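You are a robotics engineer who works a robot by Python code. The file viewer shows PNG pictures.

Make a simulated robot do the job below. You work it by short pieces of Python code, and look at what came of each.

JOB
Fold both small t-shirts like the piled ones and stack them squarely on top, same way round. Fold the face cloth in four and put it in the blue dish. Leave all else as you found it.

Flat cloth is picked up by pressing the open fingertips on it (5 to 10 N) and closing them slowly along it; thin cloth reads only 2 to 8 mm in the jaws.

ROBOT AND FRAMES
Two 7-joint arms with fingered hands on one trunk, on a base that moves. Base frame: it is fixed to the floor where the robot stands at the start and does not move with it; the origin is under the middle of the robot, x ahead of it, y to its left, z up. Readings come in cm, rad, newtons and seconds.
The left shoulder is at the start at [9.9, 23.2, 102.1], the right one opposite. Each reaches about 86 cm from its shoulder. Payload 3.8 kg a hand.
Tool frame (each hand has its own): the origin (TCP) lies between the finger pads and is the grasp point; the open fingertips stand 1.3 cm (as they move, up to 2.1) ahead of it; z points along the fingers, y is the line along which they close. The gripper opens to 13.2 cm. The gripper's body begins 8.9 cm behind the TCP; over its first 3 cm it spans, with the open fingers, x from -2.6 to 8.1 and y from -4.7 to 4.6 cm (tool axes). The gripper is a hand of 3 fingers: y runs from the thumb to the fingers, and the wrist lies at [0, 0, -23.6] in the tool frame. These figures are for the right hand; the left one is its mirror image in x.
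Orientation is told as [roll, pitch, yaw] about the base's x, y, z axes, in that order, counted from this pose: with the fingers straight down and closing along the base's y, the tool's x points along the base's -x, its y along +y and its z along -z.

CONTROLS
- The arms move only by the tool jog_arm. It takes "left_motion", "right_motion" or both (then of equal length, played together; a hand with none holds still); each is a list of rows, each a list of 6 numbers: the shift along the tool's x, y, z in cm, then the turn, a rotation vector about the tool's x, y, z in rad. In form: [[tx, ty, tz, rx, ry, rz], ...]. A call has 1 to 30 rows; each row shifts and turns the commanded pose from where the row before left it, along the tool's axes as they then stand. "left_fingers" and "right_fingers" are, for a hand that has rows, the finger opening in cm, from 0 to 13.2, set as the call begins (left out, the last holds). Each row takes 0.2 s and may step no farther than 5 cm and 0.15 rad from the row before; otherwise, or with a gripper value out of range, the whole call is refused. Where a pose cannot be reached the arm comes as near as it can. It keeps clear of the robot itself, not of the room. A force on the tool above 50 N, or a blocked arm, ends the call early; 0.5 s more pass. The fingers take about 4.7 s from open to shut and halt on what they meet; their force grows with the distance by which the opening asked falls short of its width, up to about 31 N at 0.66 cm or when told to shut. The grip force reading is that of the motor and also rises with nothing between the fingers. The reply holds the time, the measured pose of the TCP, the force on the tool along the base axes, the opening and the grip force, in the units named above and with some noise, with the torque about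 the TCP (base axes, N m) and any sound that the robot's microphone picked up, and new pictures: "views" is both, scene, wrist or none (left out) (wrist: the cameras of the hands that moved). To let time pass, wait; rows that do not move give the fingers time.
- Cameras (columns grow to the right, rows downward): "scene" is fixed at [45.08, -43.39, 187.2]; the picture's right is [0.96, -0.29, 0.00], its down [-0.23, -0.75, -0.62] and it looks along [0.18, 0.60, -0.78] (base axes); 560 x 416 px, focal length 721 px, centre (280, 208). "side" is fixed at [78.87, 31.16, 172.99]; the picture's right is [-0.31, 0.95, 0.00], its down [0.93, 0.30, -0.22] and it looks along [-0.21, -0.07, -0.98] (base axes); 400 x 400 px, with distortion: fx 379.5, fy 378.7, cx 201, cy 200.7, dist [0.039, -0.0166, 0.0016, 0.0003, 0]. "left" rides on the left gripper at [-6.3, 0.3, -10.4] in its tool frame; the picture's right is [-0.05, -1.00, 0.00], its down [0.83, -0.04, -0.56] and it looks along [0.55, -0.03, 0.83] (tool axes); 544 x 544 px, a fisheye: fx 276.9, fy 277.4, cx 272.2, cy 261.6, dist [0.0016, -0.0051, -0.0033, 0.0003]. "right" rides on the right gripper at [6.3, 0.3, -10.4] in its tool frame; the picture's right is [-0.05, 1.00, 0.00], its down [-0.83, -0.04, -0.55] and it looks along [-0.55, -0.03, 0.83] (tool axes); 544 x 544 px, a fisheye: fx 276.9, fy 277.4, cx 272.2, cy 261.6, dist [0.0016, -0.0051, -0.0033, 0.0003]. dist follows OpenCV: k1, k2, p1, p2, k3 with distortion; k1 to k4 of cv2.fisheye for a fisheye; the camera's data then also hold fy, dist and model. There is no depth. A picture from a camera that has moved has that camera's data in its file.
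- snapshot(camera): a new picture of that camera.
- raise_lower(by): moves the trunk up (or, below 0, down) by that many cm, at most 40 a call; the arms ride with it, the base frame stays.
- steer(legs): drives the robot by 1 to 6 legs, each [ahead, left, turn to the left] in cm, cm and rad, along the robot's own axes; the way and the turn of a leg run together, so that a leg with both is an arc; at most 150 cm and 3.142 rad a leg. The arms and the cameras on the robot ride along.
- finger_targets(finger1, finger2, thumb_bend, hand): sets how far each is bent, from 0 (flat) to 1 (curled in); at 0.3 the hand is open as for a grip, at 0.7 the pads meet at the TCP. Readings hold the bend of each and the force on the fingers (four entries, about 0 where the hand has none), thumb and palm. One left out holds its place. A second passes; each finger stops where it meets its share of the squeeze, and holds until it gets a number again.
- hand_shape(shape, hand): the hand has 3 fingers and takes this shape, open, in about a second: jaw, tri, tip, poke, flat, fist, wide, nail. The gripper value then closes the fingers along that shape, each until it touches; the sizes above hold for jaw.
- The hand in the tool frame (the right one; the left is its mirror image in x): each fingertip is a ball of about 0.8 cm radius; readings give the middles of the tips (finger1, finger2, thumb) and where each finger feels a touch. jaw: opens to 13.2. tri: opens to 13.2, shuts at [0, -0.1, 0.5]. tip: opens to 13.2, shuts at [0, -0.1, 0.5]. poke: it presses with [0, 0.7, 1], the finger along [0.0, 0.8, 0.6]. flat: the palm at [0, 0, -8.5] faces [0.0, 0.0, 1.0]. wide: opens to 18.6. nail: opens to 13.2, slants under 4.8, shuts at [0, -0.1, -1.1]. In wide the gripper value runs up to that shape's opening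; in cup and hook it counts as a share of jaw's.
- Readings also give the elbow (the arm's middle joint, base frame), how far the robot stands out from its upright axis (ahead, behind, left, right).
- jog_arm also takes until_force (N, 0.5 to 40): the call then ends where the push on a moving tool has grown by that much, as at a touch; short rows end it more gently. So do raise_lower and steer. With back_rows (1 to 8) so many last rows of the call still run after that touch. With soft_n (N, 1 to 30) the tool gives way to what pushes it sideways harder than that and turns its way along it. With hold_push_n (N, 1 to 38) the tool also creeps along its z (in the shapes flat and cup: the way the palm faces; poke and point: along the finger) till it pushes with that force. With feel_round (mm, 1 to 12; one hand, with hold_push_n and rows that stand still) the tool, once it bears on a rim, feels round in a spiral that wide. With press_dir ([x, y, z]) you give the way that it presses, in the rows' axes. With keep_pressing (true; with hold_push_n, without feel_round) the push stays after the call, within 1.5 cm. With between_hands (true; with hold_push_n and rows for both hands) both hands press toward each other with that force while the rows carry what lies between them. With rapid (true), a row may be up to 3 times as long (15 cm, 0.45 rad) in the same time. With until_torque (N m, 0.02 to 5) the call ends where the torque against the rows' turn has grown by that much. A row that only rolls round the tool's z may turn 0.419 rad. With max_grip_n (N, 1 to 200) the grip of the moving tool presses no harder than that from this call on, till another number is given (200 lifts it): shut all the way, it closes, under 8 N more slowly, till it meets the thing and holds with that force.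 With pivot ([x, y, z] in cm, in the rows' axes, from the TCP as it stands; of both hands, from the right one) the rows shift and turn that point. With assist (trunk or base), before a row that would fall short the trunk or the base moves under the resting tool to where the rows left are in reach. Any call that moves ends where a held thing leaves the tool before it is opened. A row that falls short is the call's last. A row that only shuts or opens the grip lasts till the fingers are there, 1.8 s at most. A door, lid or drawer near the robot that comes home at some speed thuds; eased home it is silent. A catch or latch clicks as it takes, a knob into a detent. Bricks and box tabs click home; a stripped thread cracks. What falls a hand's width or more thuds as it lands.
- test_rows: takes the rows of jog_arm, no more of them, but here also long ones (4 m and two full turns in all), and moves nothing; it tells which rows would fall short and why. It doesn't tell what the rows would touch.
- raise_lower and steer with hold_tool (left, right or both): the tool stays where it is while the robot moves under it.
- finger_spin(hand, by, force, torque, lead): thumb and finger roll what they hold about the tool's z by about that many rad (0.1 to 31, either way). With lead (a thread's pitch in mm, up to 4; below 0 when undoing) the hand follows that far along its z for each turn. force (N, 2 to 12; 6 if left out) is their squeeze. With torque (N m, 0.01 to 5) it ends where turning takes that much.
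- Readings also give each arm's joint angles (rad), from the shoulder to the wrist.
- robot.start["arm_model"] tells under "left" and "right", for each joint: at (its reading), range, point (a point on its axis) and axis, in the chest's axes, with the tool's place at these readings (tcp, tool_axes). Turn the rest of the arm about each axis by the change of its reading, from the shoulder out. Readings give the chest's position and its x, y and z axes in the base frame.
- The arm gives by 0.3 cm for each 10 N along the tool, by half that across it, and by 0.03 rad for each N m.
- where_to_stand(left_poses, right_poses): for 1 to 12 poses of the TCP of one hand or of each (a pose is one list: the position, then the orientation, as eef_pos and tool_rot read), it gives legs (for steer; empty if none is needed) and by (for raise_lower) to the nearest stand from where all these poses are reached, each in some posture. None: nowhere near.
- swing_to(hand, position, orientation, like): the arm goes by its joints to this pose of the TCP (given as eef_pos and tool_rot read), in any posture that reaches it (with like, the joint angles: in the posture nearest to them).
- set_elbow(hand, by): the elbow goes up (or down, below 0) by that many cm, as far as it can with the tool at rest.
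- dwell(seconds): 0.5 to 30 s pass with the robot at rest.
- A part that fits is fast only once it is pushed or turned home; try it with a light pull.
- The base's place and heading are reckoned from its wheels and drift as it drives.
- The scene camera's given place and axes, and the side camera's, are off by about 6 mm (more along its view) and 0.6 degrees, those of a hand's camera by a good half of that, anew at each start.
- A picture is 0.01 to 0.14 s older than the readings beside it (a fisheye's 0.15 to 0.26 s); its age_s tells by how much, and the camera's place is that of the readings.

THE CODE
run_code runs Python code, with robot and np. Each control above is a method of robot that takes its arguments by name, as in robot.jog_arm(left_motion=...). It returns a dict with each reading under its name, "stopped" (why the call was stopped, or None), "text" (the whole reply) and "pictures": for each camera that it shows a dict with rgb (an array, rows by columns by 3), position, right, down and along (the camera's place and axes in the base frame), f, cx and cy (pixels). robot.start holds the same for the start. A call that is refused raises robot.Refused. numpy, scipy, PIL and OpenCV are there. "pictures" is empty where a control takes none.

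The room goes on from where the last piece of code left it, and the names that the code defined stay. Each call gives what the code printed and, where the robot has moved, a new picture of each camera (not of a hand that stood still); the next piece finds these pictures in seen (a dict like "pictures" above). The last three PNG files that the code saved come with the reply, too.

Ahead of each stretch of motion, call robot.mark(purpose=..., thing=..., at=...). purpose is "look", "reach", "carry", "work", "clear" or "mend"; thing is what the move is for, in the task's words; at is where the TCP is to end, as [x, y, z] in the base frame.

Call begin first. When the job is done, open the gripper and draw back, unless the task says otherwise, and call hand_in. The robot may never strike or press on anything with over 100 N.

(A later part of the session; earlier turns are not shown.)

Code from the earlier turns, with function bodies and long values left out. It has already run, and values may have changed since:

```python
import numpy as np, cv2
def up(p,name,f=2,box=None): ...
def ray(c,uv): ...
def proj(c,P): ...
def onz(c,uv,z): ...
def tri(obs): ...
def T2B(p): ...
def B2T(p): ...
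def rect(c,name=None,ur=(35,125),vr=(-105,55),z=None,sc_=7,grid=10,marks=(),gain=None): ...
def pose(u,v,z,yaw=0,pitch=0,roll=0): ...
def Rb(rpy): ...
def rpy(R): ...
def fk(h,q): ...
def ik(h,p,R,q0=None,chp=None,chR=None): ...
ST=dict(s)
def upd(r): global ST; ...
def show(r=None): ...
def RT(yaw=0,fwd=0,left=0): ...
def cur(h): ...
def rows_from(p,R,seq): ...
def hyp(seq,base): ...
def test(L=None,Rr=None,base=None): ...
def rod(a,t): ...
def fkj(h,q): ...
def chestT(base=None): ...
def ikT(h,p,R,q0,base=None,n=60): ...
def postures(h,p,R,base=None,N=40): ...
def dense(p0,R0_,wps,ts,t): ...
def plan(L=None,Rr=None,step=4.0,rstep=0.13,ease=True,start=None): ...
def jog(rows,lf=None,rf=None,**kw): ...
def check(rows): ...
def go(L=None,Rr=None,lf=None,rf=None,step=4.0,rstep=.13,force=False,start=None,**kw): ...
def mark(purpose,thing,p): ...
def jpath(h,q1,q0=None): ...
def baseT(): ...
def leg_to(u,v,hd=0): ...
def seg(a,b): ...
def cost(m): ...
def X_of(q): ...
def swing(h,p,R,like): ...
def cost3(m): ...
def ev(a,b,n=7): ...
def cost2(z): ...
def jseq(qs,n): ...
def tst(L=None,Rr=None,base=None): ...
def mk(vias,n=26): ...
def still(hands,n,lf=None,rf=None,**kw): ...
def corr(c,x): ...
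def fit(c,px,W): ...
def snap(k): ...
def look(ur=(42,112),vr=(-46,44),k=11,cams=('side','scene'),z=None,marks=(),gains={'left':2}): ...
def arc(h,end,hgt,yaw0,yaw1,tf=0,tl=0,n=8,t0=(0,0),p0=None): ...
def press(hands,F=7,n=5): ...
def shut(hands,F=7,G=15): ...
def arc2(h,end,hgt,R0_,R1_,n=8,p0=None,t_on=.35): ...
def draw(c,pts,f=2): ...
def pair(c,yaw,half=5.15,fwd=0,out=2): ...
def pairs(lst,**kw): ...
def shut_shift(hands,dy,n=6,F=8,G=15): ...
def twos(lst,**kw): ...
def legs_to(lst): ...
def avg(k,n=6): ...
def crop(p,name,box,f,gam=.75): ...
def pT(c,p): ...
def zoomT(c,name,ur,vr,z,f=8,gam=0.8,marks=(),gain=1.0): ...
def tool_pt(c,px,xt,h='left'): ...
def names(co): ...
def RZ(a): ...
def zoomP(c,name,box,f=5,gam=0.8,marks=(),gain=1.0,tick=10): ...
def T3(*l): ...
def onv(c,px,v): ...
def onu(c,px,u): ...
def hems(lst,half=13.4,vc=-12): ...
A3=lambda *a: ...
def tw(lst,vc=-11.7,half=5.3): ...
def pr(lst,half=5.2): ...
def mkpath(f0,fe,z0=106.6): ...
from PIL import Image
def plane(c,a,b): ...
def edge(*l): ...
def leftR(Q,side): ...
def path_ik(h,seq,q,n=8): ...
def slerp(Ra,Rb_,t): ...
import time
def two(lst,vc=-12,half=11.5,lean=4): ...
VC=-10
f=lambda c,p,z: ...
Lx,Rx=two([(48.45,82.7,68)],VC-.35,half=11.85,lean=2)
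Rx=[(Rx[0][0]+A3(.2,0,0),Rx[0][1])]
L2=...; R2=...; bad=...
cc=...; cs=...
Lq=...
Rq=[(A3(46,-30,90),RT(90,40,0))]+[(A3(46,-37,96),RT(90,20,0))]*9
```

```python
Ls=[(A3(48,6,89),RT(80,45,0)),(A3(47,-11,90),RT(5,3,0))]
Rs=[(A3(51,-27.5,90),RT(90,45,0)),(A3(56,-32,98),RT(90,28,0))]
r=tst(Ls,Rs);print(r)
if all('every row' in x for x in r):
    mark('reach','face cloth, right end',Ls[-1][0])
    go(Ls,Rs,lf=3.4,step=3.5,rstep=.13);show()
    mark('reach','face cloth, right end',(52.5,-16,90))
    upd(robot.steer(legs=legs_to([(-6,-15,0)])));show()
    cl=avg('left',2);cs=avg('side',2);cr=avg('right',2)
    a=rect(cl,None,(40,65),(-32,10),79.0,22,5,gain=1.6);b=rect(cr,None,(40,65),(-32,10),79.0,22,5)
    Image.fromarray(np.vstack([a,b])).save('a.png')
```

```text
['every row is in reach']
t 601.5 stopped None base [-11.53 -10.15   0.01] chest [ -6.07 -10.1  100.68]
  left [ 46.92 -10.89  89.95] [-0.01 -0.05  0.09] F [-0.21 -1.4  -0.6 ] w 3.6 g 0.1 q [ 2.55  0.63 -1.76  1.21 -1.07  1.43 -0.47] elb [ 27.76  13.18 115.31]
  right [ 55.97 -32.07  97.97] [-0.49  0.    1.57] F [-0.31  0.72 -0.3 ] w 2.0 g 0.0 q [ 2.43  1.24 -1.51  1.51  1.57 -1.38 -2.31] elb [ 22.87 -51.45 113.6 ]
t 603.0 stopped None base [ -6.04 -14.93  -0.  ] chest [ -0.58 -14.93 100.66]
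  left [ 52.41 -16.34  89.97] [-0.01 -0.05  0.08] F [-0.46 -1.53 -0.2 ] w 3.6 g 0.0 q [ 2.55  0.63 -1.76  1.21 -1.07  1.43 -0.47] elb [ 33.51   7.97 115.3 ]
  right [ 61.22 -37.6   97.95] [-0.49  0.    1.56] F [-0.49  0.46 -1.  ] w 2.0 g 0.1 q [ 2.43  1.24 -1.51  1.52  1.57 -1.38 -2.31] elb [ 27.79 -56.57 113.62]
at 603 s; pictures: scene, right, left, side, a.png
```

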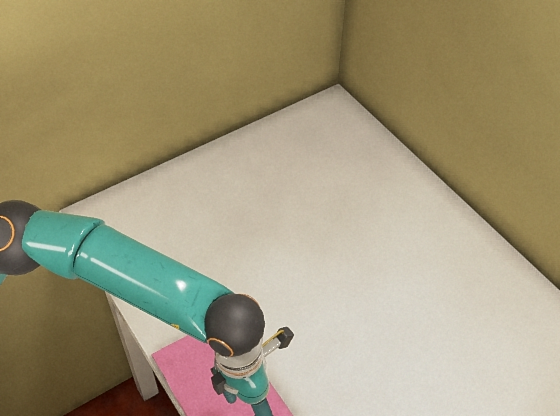

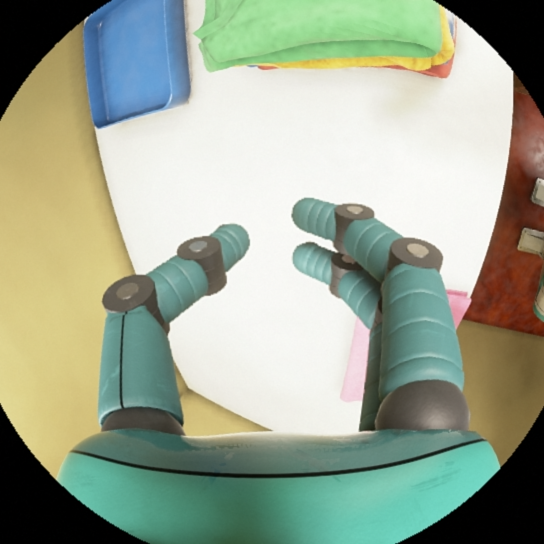

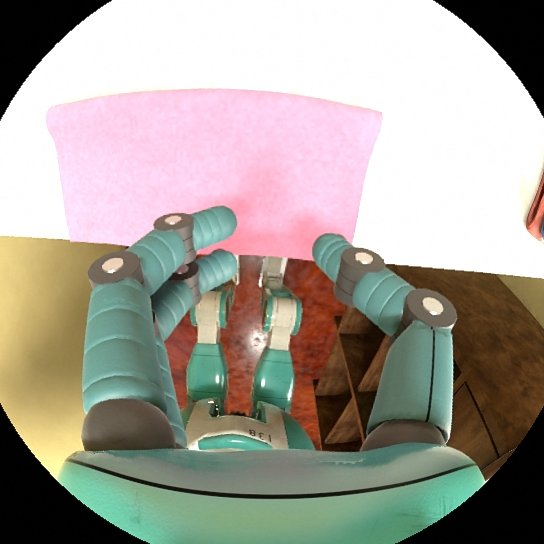

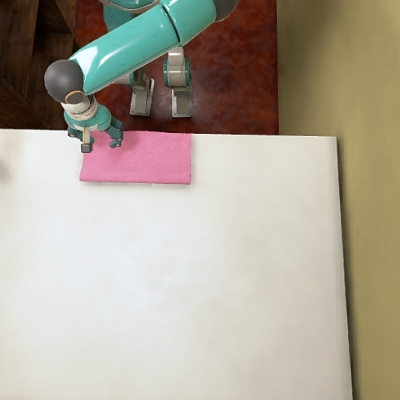

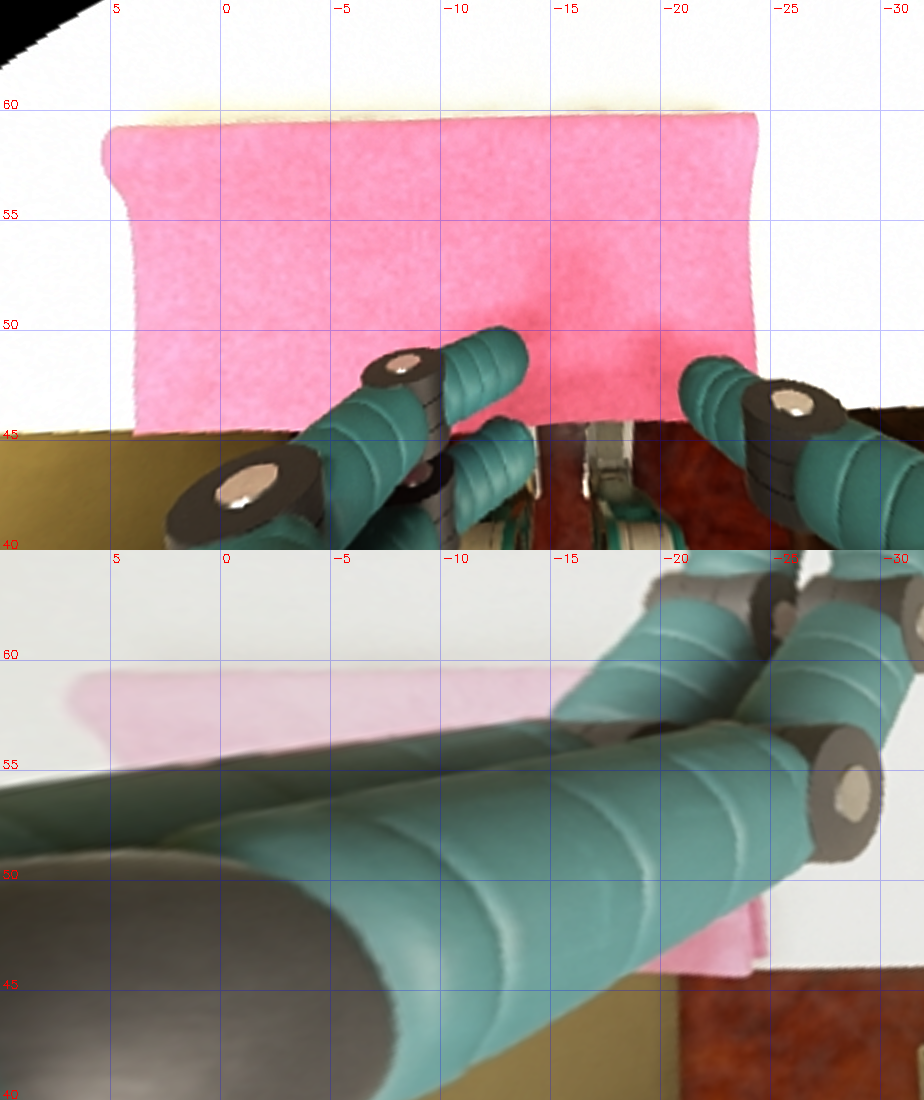

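```python
pg=A3(52.8,-20.75,81.9);Rg=RT(1.4,0,0)
mark('reach','face cloth, right end',pg)
go([(pg+A3(0,.3,2.5),Rg),(pg,Rg)],step=2,rstep=.08,until_force=6);show()
print(ST['left_fingertips'])
time.sleep(.3);cl=avg('left',2)
p,R=cur('left');tips=[p+R@np.array(t) for t in ST['left_fingertips']];print(np.round(tips,1))
zoomP(cl,'a.png',(150,100,430,340),f=4,gam=1.5,marks=[(t[0],t[1],79.0) for t in tips])
rect(cl,'b.png',(40,65),(-32,10),79.0,22,5,gain=1.6,marks=tips);
```

```text
t 607.3 stopped None base [ -6.06 -14.91  -0.  ] chest [ -0.6  -14.92 100.67]
  left [ 52.78 -20.75  81.92] [ 0.   -0.    0.03] F [-0.08 -1.65  0.1 ] w 3.6 g 0.1 q [ 2.42  0.44 -1.76  1.04 -1.11  1.38 -0.53] elb [ 35.01   2.84 109.81]
  right [ 61.2  -37.59  97.99] [-0.49  0.    1.56] F [-0.3  0.4 -0.3] w 2.0 g 0.0 q [ 2.43  1.24 -1.51  1.52  1.57 -1.38 -2.31] elb [ 27.87 -56.61 113.6 ]
[[-1.23, 2.52, 0.55], [1.19, 2.55, 0.53], [0.05, -2.55, 0.34]]
[[ 53.9 -18.2  81.4]
 [ 51.5 -18.2  81.4]
 [ 52.8 -23.3  81.6]]
at 607 s; pictures: scene, left, side, a.png, b.png
```

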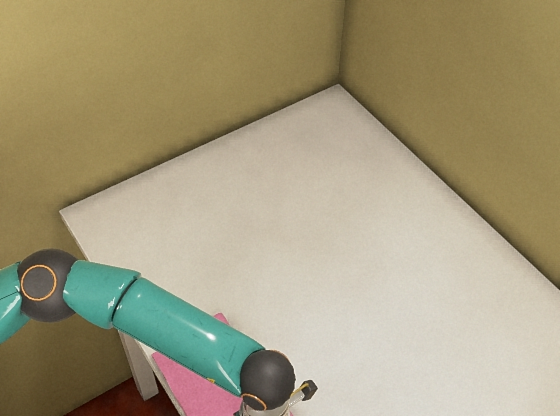

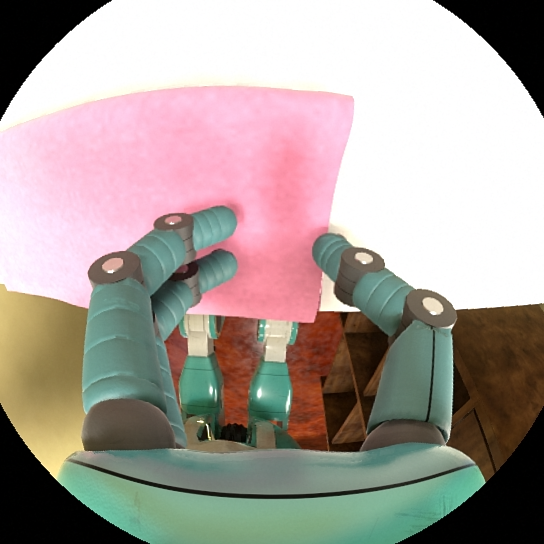

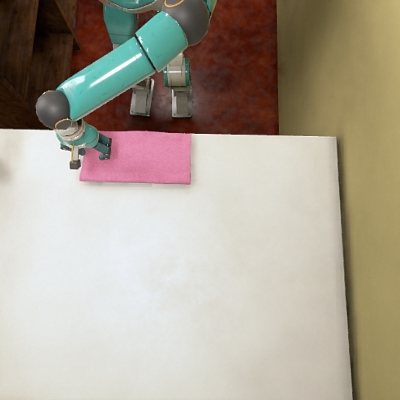

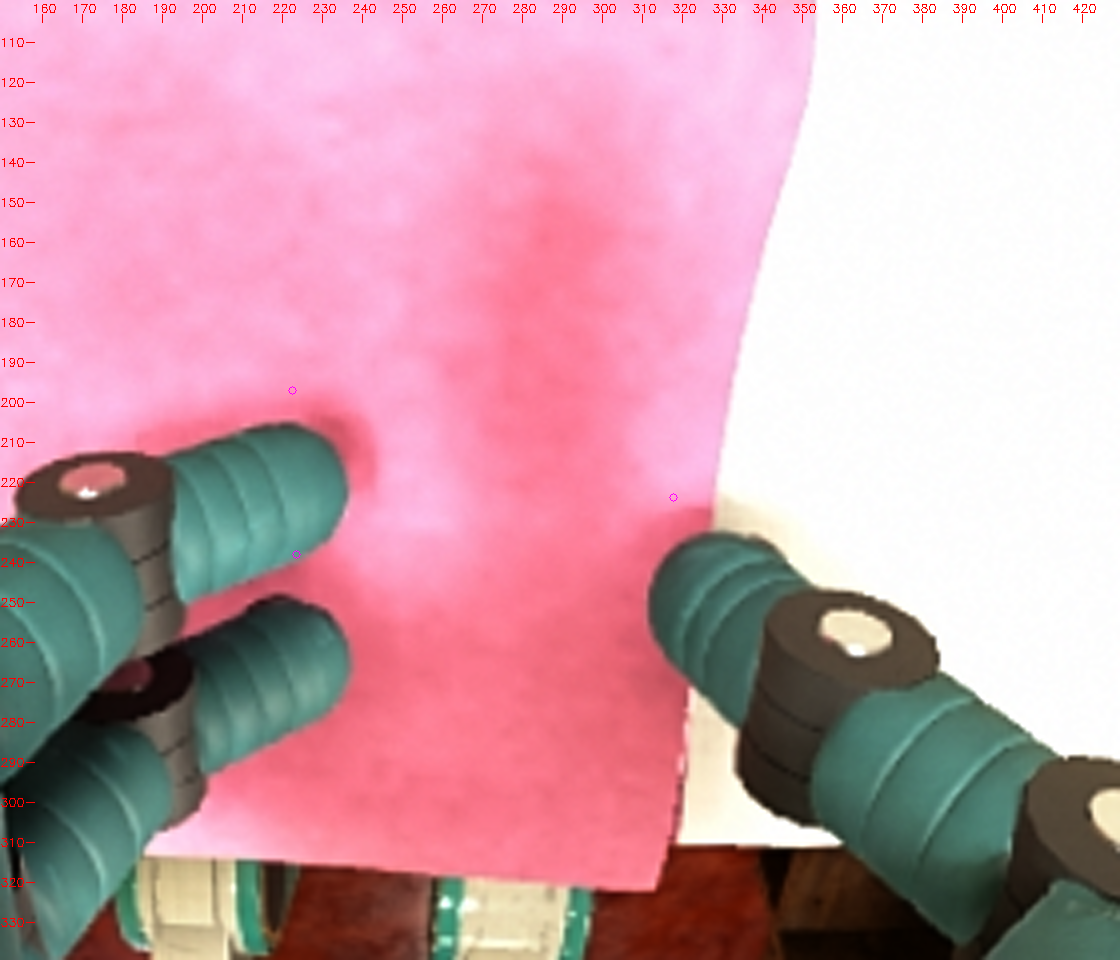

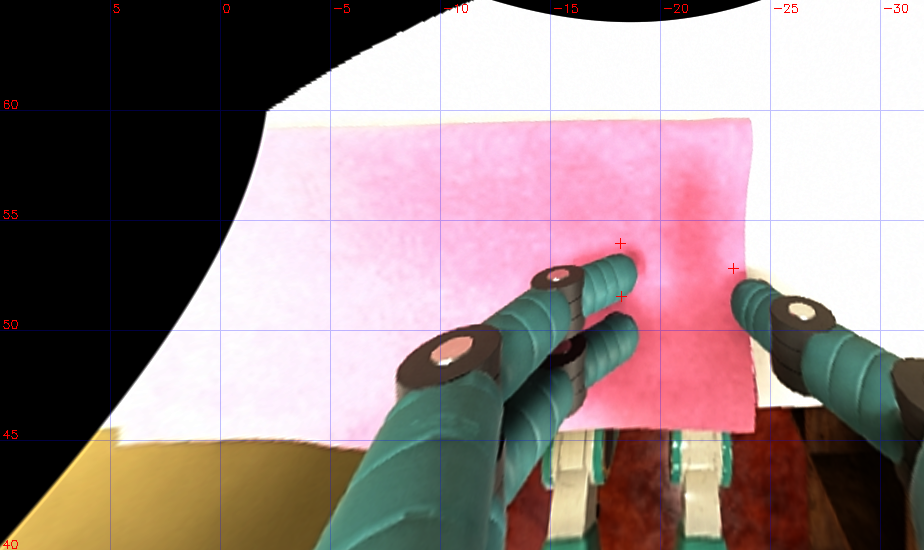

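```python
pg=A3(52.7,-20.55,80.5);Rg=RT(1.4,0,2.2)
mark('reach','face cloth, right end',pg)
go([(pg,Rg)],step=.7,rstep=.03,until_force=6)
r=press(['left'],7,4);show()
r=shut(['left'],7,16);show()
time.sleep(.3);cl=avg('left',2);cr=avg('right',2)
zoomP(cl,'a.png',(150,80,430,340),f=4,gam=1.5)
zoomP(cr,'b.png',(330,250,500,420),f=5,gam=1.3)
```

```text
t 609.6 stopped None base [ -6.09 -14.91  -0.  ] chest [ -0.63 -14.92 100.67]
  left [ 52.7  -20.58  80.27] [0.03 0.   0.03] F [-0.17 -1.62  6.  ] w 3.26 g 0.0 q [ 2.4   0.42 -1.78  1.02 -1.12  1.38 -0.53] elb [ 35.15   2.27 108.91]
  right [ 61.17 -37.6   98.  ] [-0.49  0.    1.56] F [-0.36  0.53 -0.5 ] w 2.0 g 0.1 q [ 2.43  1.24 -1.51  1.52  1.57 -1.38 -2.31] elb [ 27.87 -56.61 113.6 ]
left tips [[-1.19, 0.55, 0.56], [1.22, 0.73, 0.47], [0.05, -1.25, 0.24]] 0.4 15.6
t 611.9 stopped None base [ -6.09 -14.9   -0.  ] chest [ -0.63 -14.91 100.67]
  left [ 52.72 -20.45  80.24] [0.03 0.   0.03] F [ 0.55 -0.27  5.4 ] w 0.4 g 15.6 q [ 2.4   0.42 -1.78  1.02 -1.12  1.39 -0.53] elb [ 35.15   2.27 108.91]
  right [ 61.19 -37.58  98.01] [-0.49  0.    1.56] F [-0.24  0.59 -0.5 ] w 2.0 g 0.1 q [ 2.43  1.24 -1.51  1.52  1.57 -1.38 -2.31] elb [ 27.87 -56.61 113.6 ]
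at 612 s; pictures: scene, left, side, a.png, b.png
```

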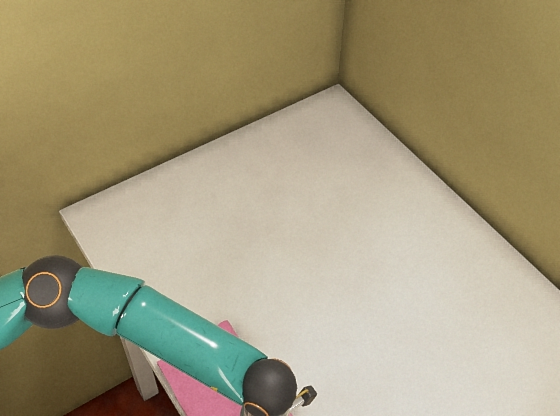

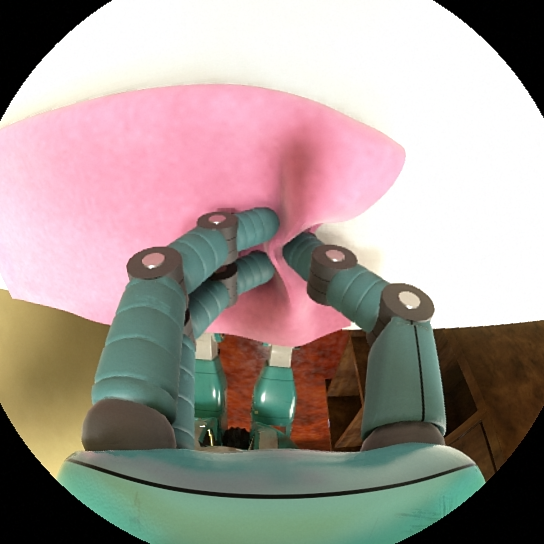

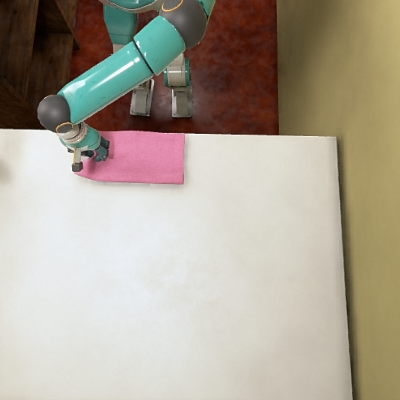

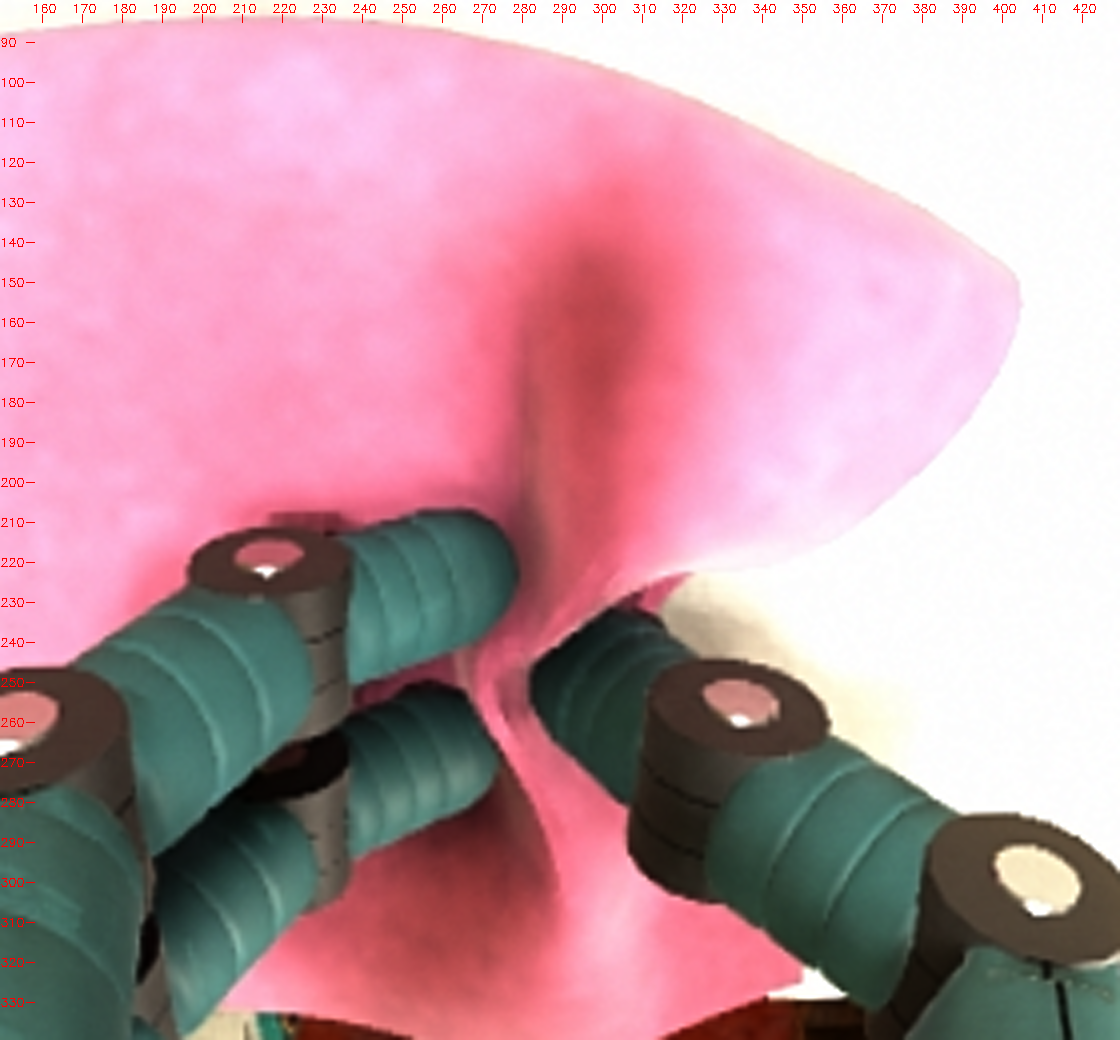

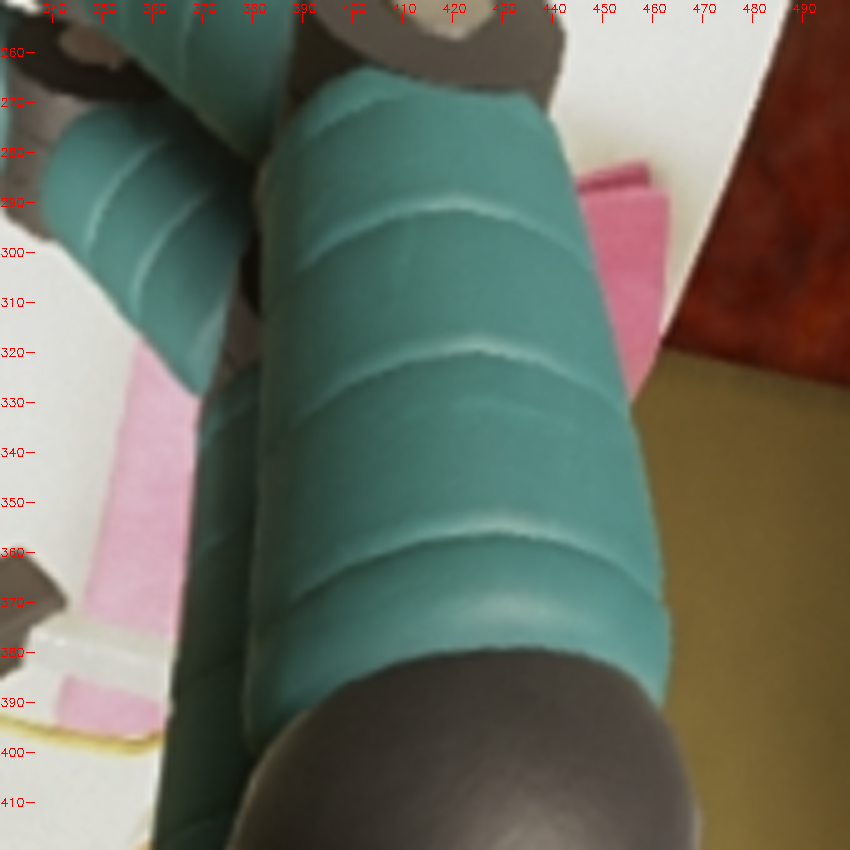

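```python
Ls=[(A3(52.7,-20.1,83.5),RT(1.4,0,0)),(A3(52.65,-18,88),RT(1.4,0,-10))]
mark('work','face cloth',Ls[-1][0])
go(Ls,step=1.3,rstep=.05);show();print(ST['left_fingertips'])
time.sleep(.3);cl=avg('left',2);cr=avg('right',2);cs=avg('side',2)
zoomP(cs,'a.png',(50,100,240,210),f=6)
zoomP(cl,'b.png',(100,60,450,380),f=3,gam=1.5)
zoomP(cr,'c.png',(300,230,520,440),f=4,gam=1.3)
```

```text
t 613.8 stopped None base [ -6.04 -14.93  -0.  ] chest [ -0.58 -14.93 100.67]
  left [ 52.63 -18.11  87.73] [-0.17  0.01  0.02] F [-0.45 -1.85 -0.6 ] w 0.3 g 15.9 q [ 2.44  0.67 -1.66  1.22 -1.06  1.34 -0.55] elb [ 34.68   9.74 112.41]
  right [ 61.23 -37.62  97.97] [-0.49  0.    1.56] F [-0.46  0.56 -0.4 ] w 2.0 g 0.1 q [ 2.43  1.24 -1.51  1.52  1.57 -1.38 -2.31] elb [ 27.84 -56.72 113.59]
[[-1.19, 0.55, 0.56], [1.18, 0.59, 0.49], [-0.03, -1.16, 0.4]]
at 614 s; pictures: scene, left, side, a.png, b.png, c.png
```

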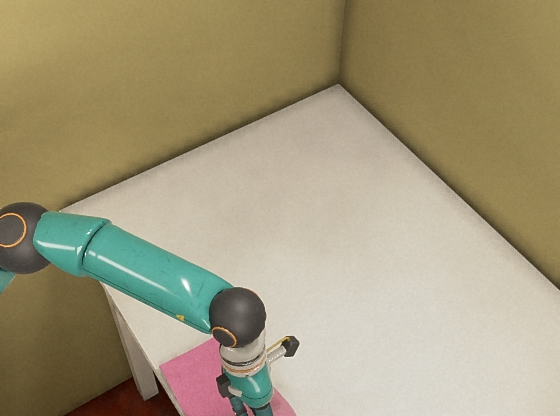

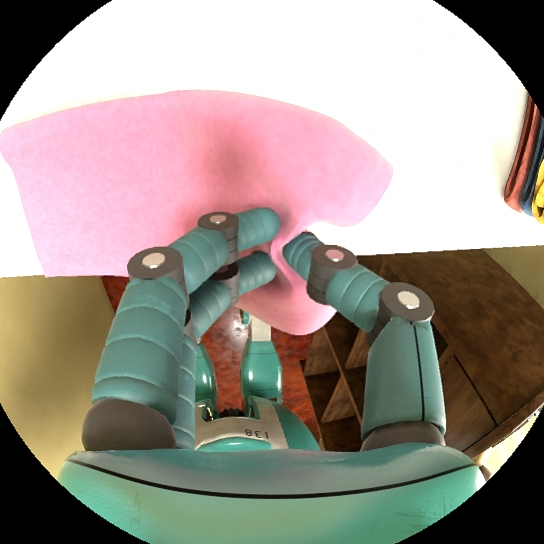

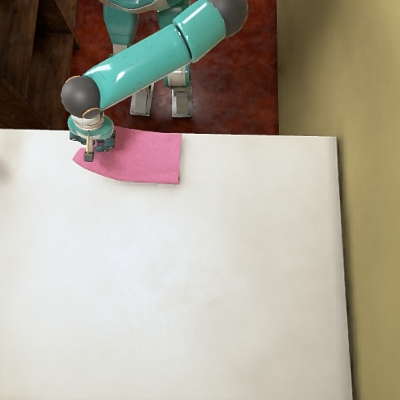

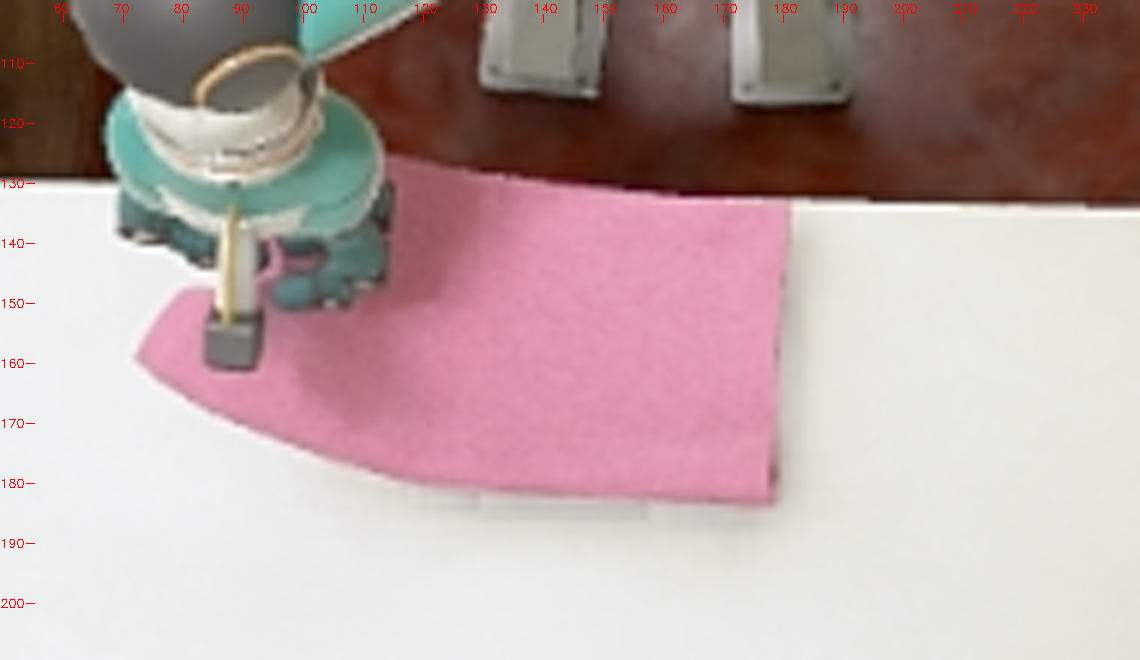

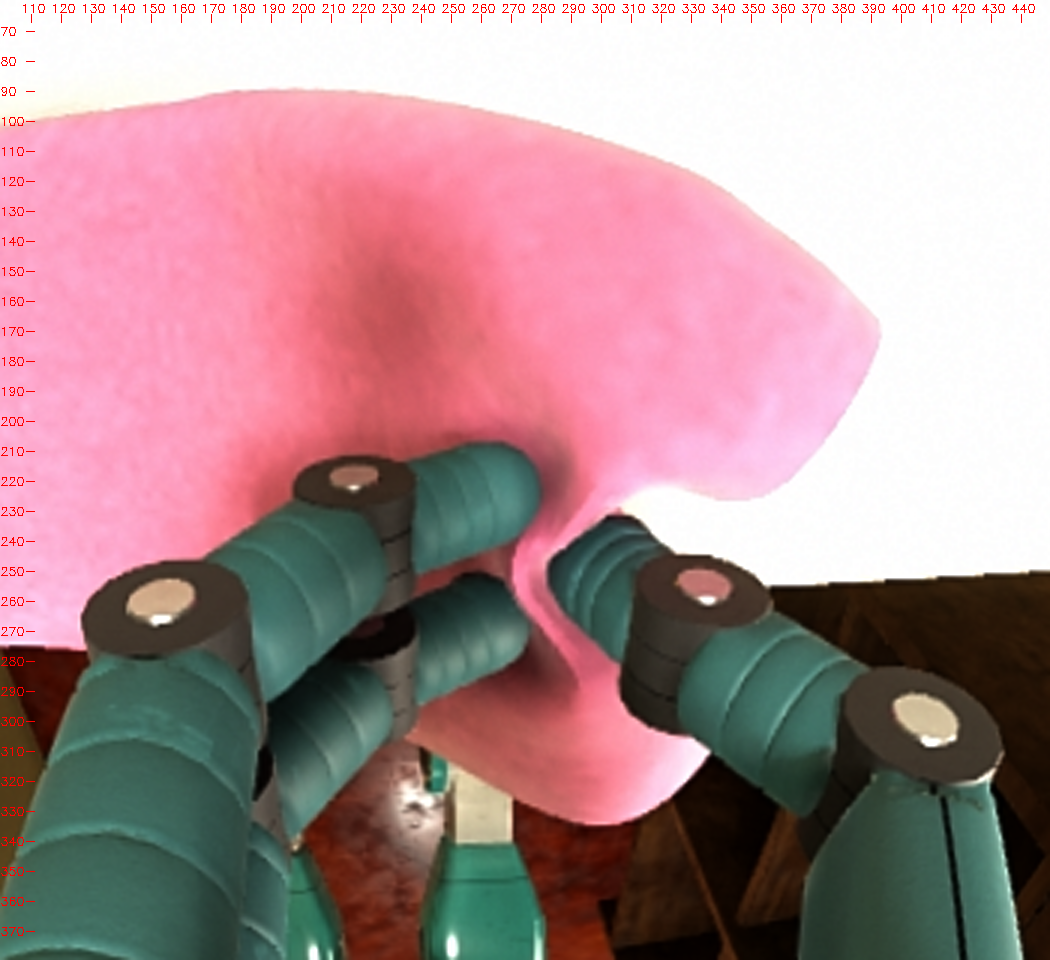

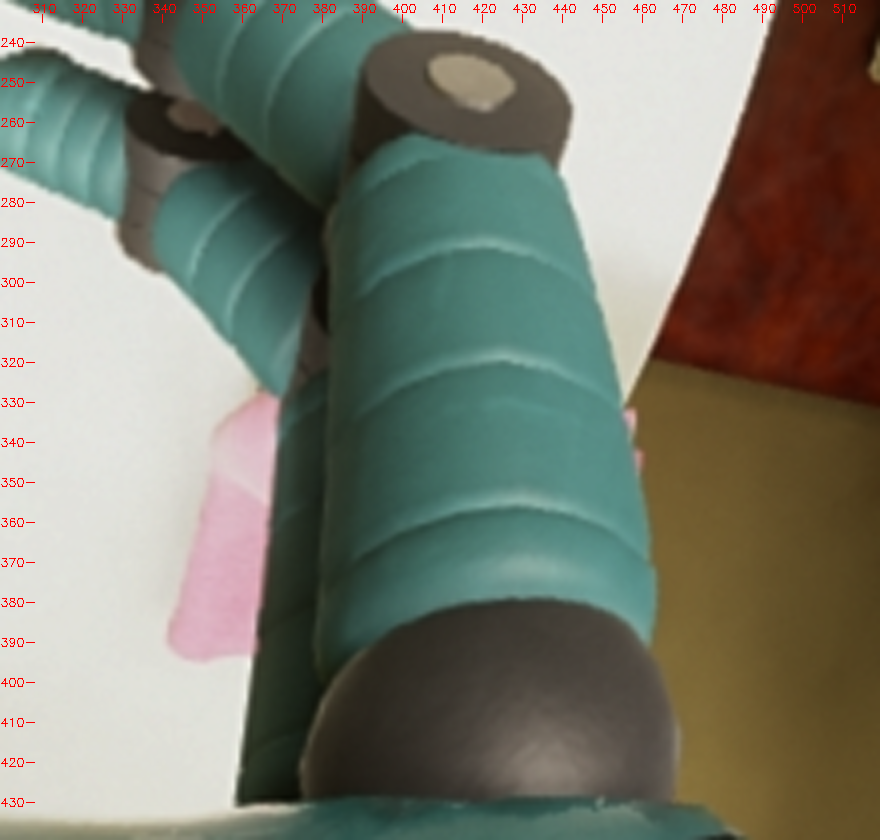

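```python
Ls=[(A3(52.55,-14,89.6),RT(1.4,0,-28)),(A3(52.45,-9,88.3),RT(1.4,0,-55))]
mark('work','face cloth',Ls[-1][0])
go(Ls,step=1.3,rstep=.07);show();print(ST['left_fingertips'])
time.sleep(.3);cl=avg('left',2);cr=avg('right',2);cs=avg('side',2);cc=avg('scene',2)
zoomP(cs,'a.png',(70,100,260,210),f=6)
zoomP(cl,'b.png',(50,40,450,400),f=3,gam=1.5)
```

```text
t 616.7 stopped None base [ -6.04 -14.93  -0.  ] chest [ -0.58 -14.93 100.61]
  left [52.38 -8.92 88.27] [-0.96  0.02  0.01] F [-1.12 -0.6  -1.  ] w 0.27 g 15.8 q [ 1.94  1.23 -1.31  1.56 -0.66  0.92 -1.09] elb [ 29.01  29.08 103.21]
  right [ 61.23 -37.61  97.98] [-0.49  0.    1.56] F [-0.36  0.53 -0.4 ] w 2.0 g 0.0 q [ 2.43  1.24 -1.51  1.51  1.57 -1.38 -2.31] elb [ 27.88 -56.62 113.62]
[[-1.21, 0.49, 0.39], [1.22, 0.55, 0.41], [-0.01, -1.33, 0.42]]
at 617 s; pictures: scene, left, side, a.png, b.png
```

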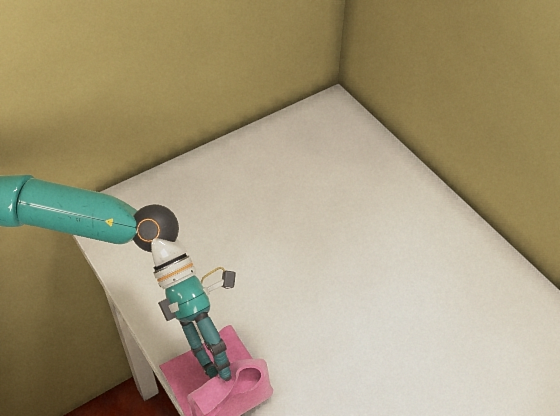

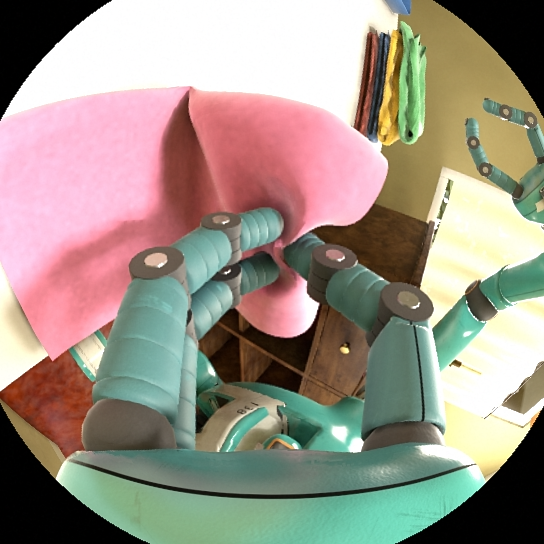

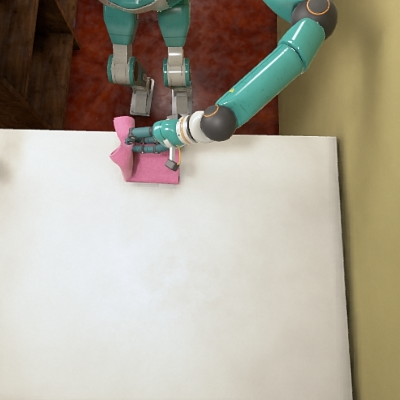

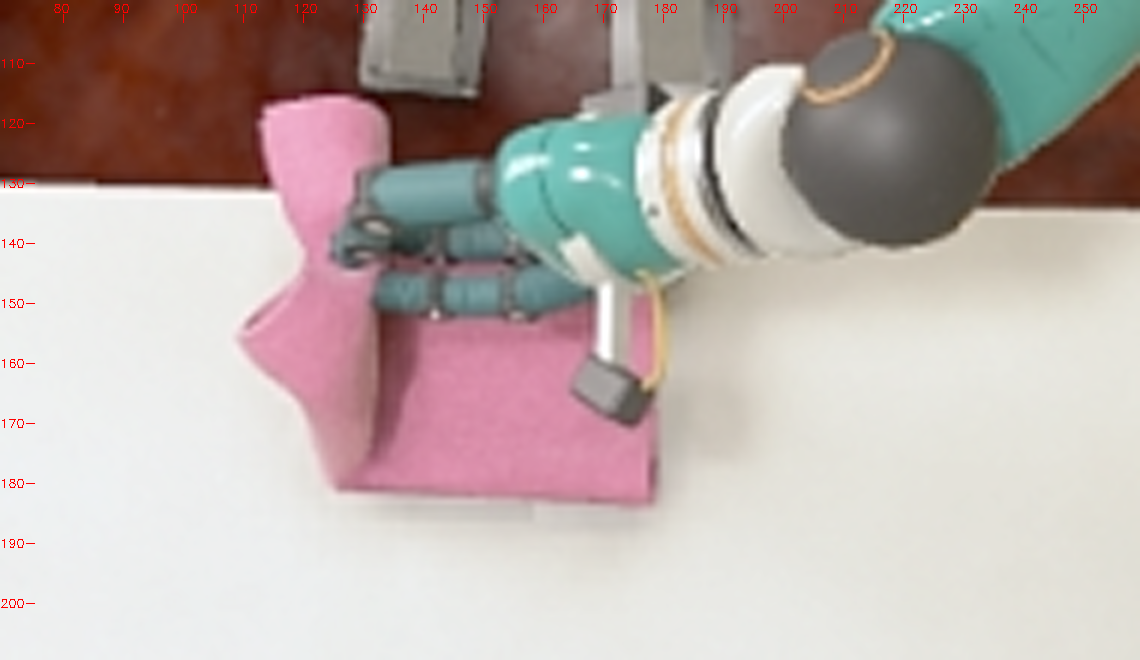

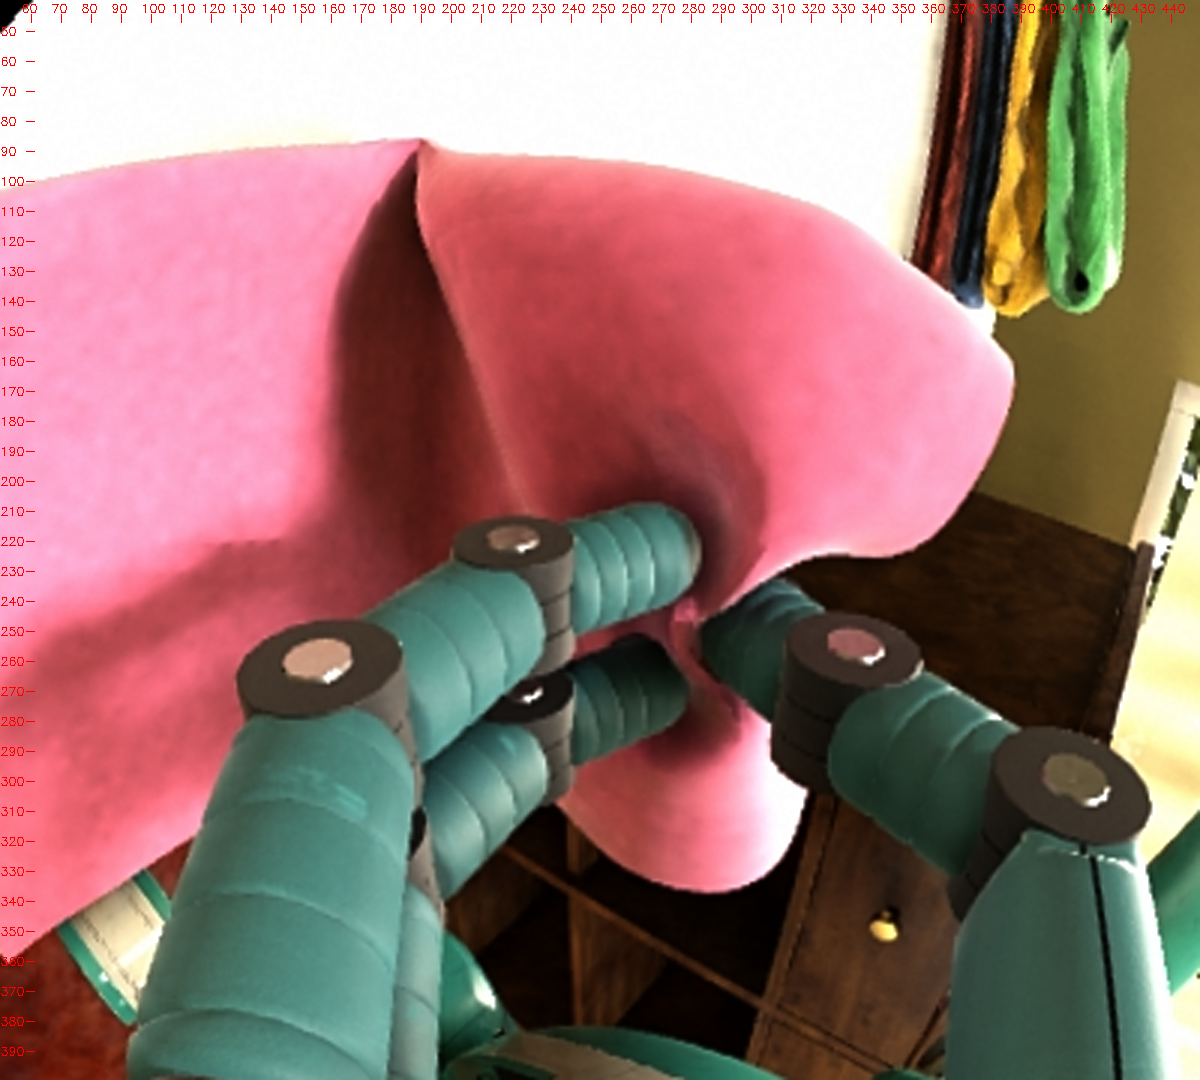

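```python
Ls=[(A3(52.35,-5.3,85.6),RT(1.4,0,-61)),(A3(52.3,-3.3,82.8),RT(1.4,0,-63))]
r=tst(Ls);print(r)
for o in path_ik('left',Ls+[(A3(52.2,2,82.8),RT(1.4,0,-50))],np.array(ST['left_joint angles']),4):print('   ',o)
mark('work','face cloth',Ls[-1][0])
go(Ls,step=1.1,rstep=.05);show();print(ST['left_fingertips'])
time.sleep(.3);cl=avg('left',2);cr=avg('right',2);cs=avg('side',2);cc=avg('scene',2)
zoomP(cs,'a.png',(100,105,230,200),f=8)
zoomP(cc,'b.png',(140,300,300,416),f=7)
zoomP(cl,'c.png',(50,40,450,400),f=2.5,gam=1.5)
```

```text
['every row is in reach']
    (np.float64(0.0), [27.0, 31.0, 100.0], 31, [1.8, 1.3, -1.2, 1.5, -0.5, 0.9, -1.3])
    (np.float64(0.0), [26.0, 32.0, 99.0], 32, [1.7, 1.3, -1.2, 1.5, -0.5, 1.0, -1.4])
    (np.float64(0.0), [25.0, 33.0, 102.0], 33, [1.8, 1.4, -1.3, 1.5, -0.7, 1.1, -1.3])
t 618.9 stopped None base [ -6.04 -14.92  -0.  ] chest [ -0.58 -14.92 100.74]
  left [52.35 -3.32 82.81] [-1.1   0.02  0.01] F [-1.24  0.06 -1.  ] w 0.29 g 16.2 q [ 1.68  1.28 -1.21  1.49 -0.47  0.96 -1.43] elb [26.5  31.93 98.81]
  right [ 61.23 -37.6   97.97] [-0.49  0.    1.56] F [-0.42  0.34 -0.4 ] w 2.0 g 0.1 q [ 2.42  1.24 -1.51  1.52  1.57 -1.38 -2.31] elb [ 27.84 -56.73 113.69]
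[[-1.16, 0.49, 0.33], [1.24, 0.45, 0.43], [-0.01, -1.33, 0.42]]
at 619 s; pictures: scene, left, side, a.png, b.png, c.png
```

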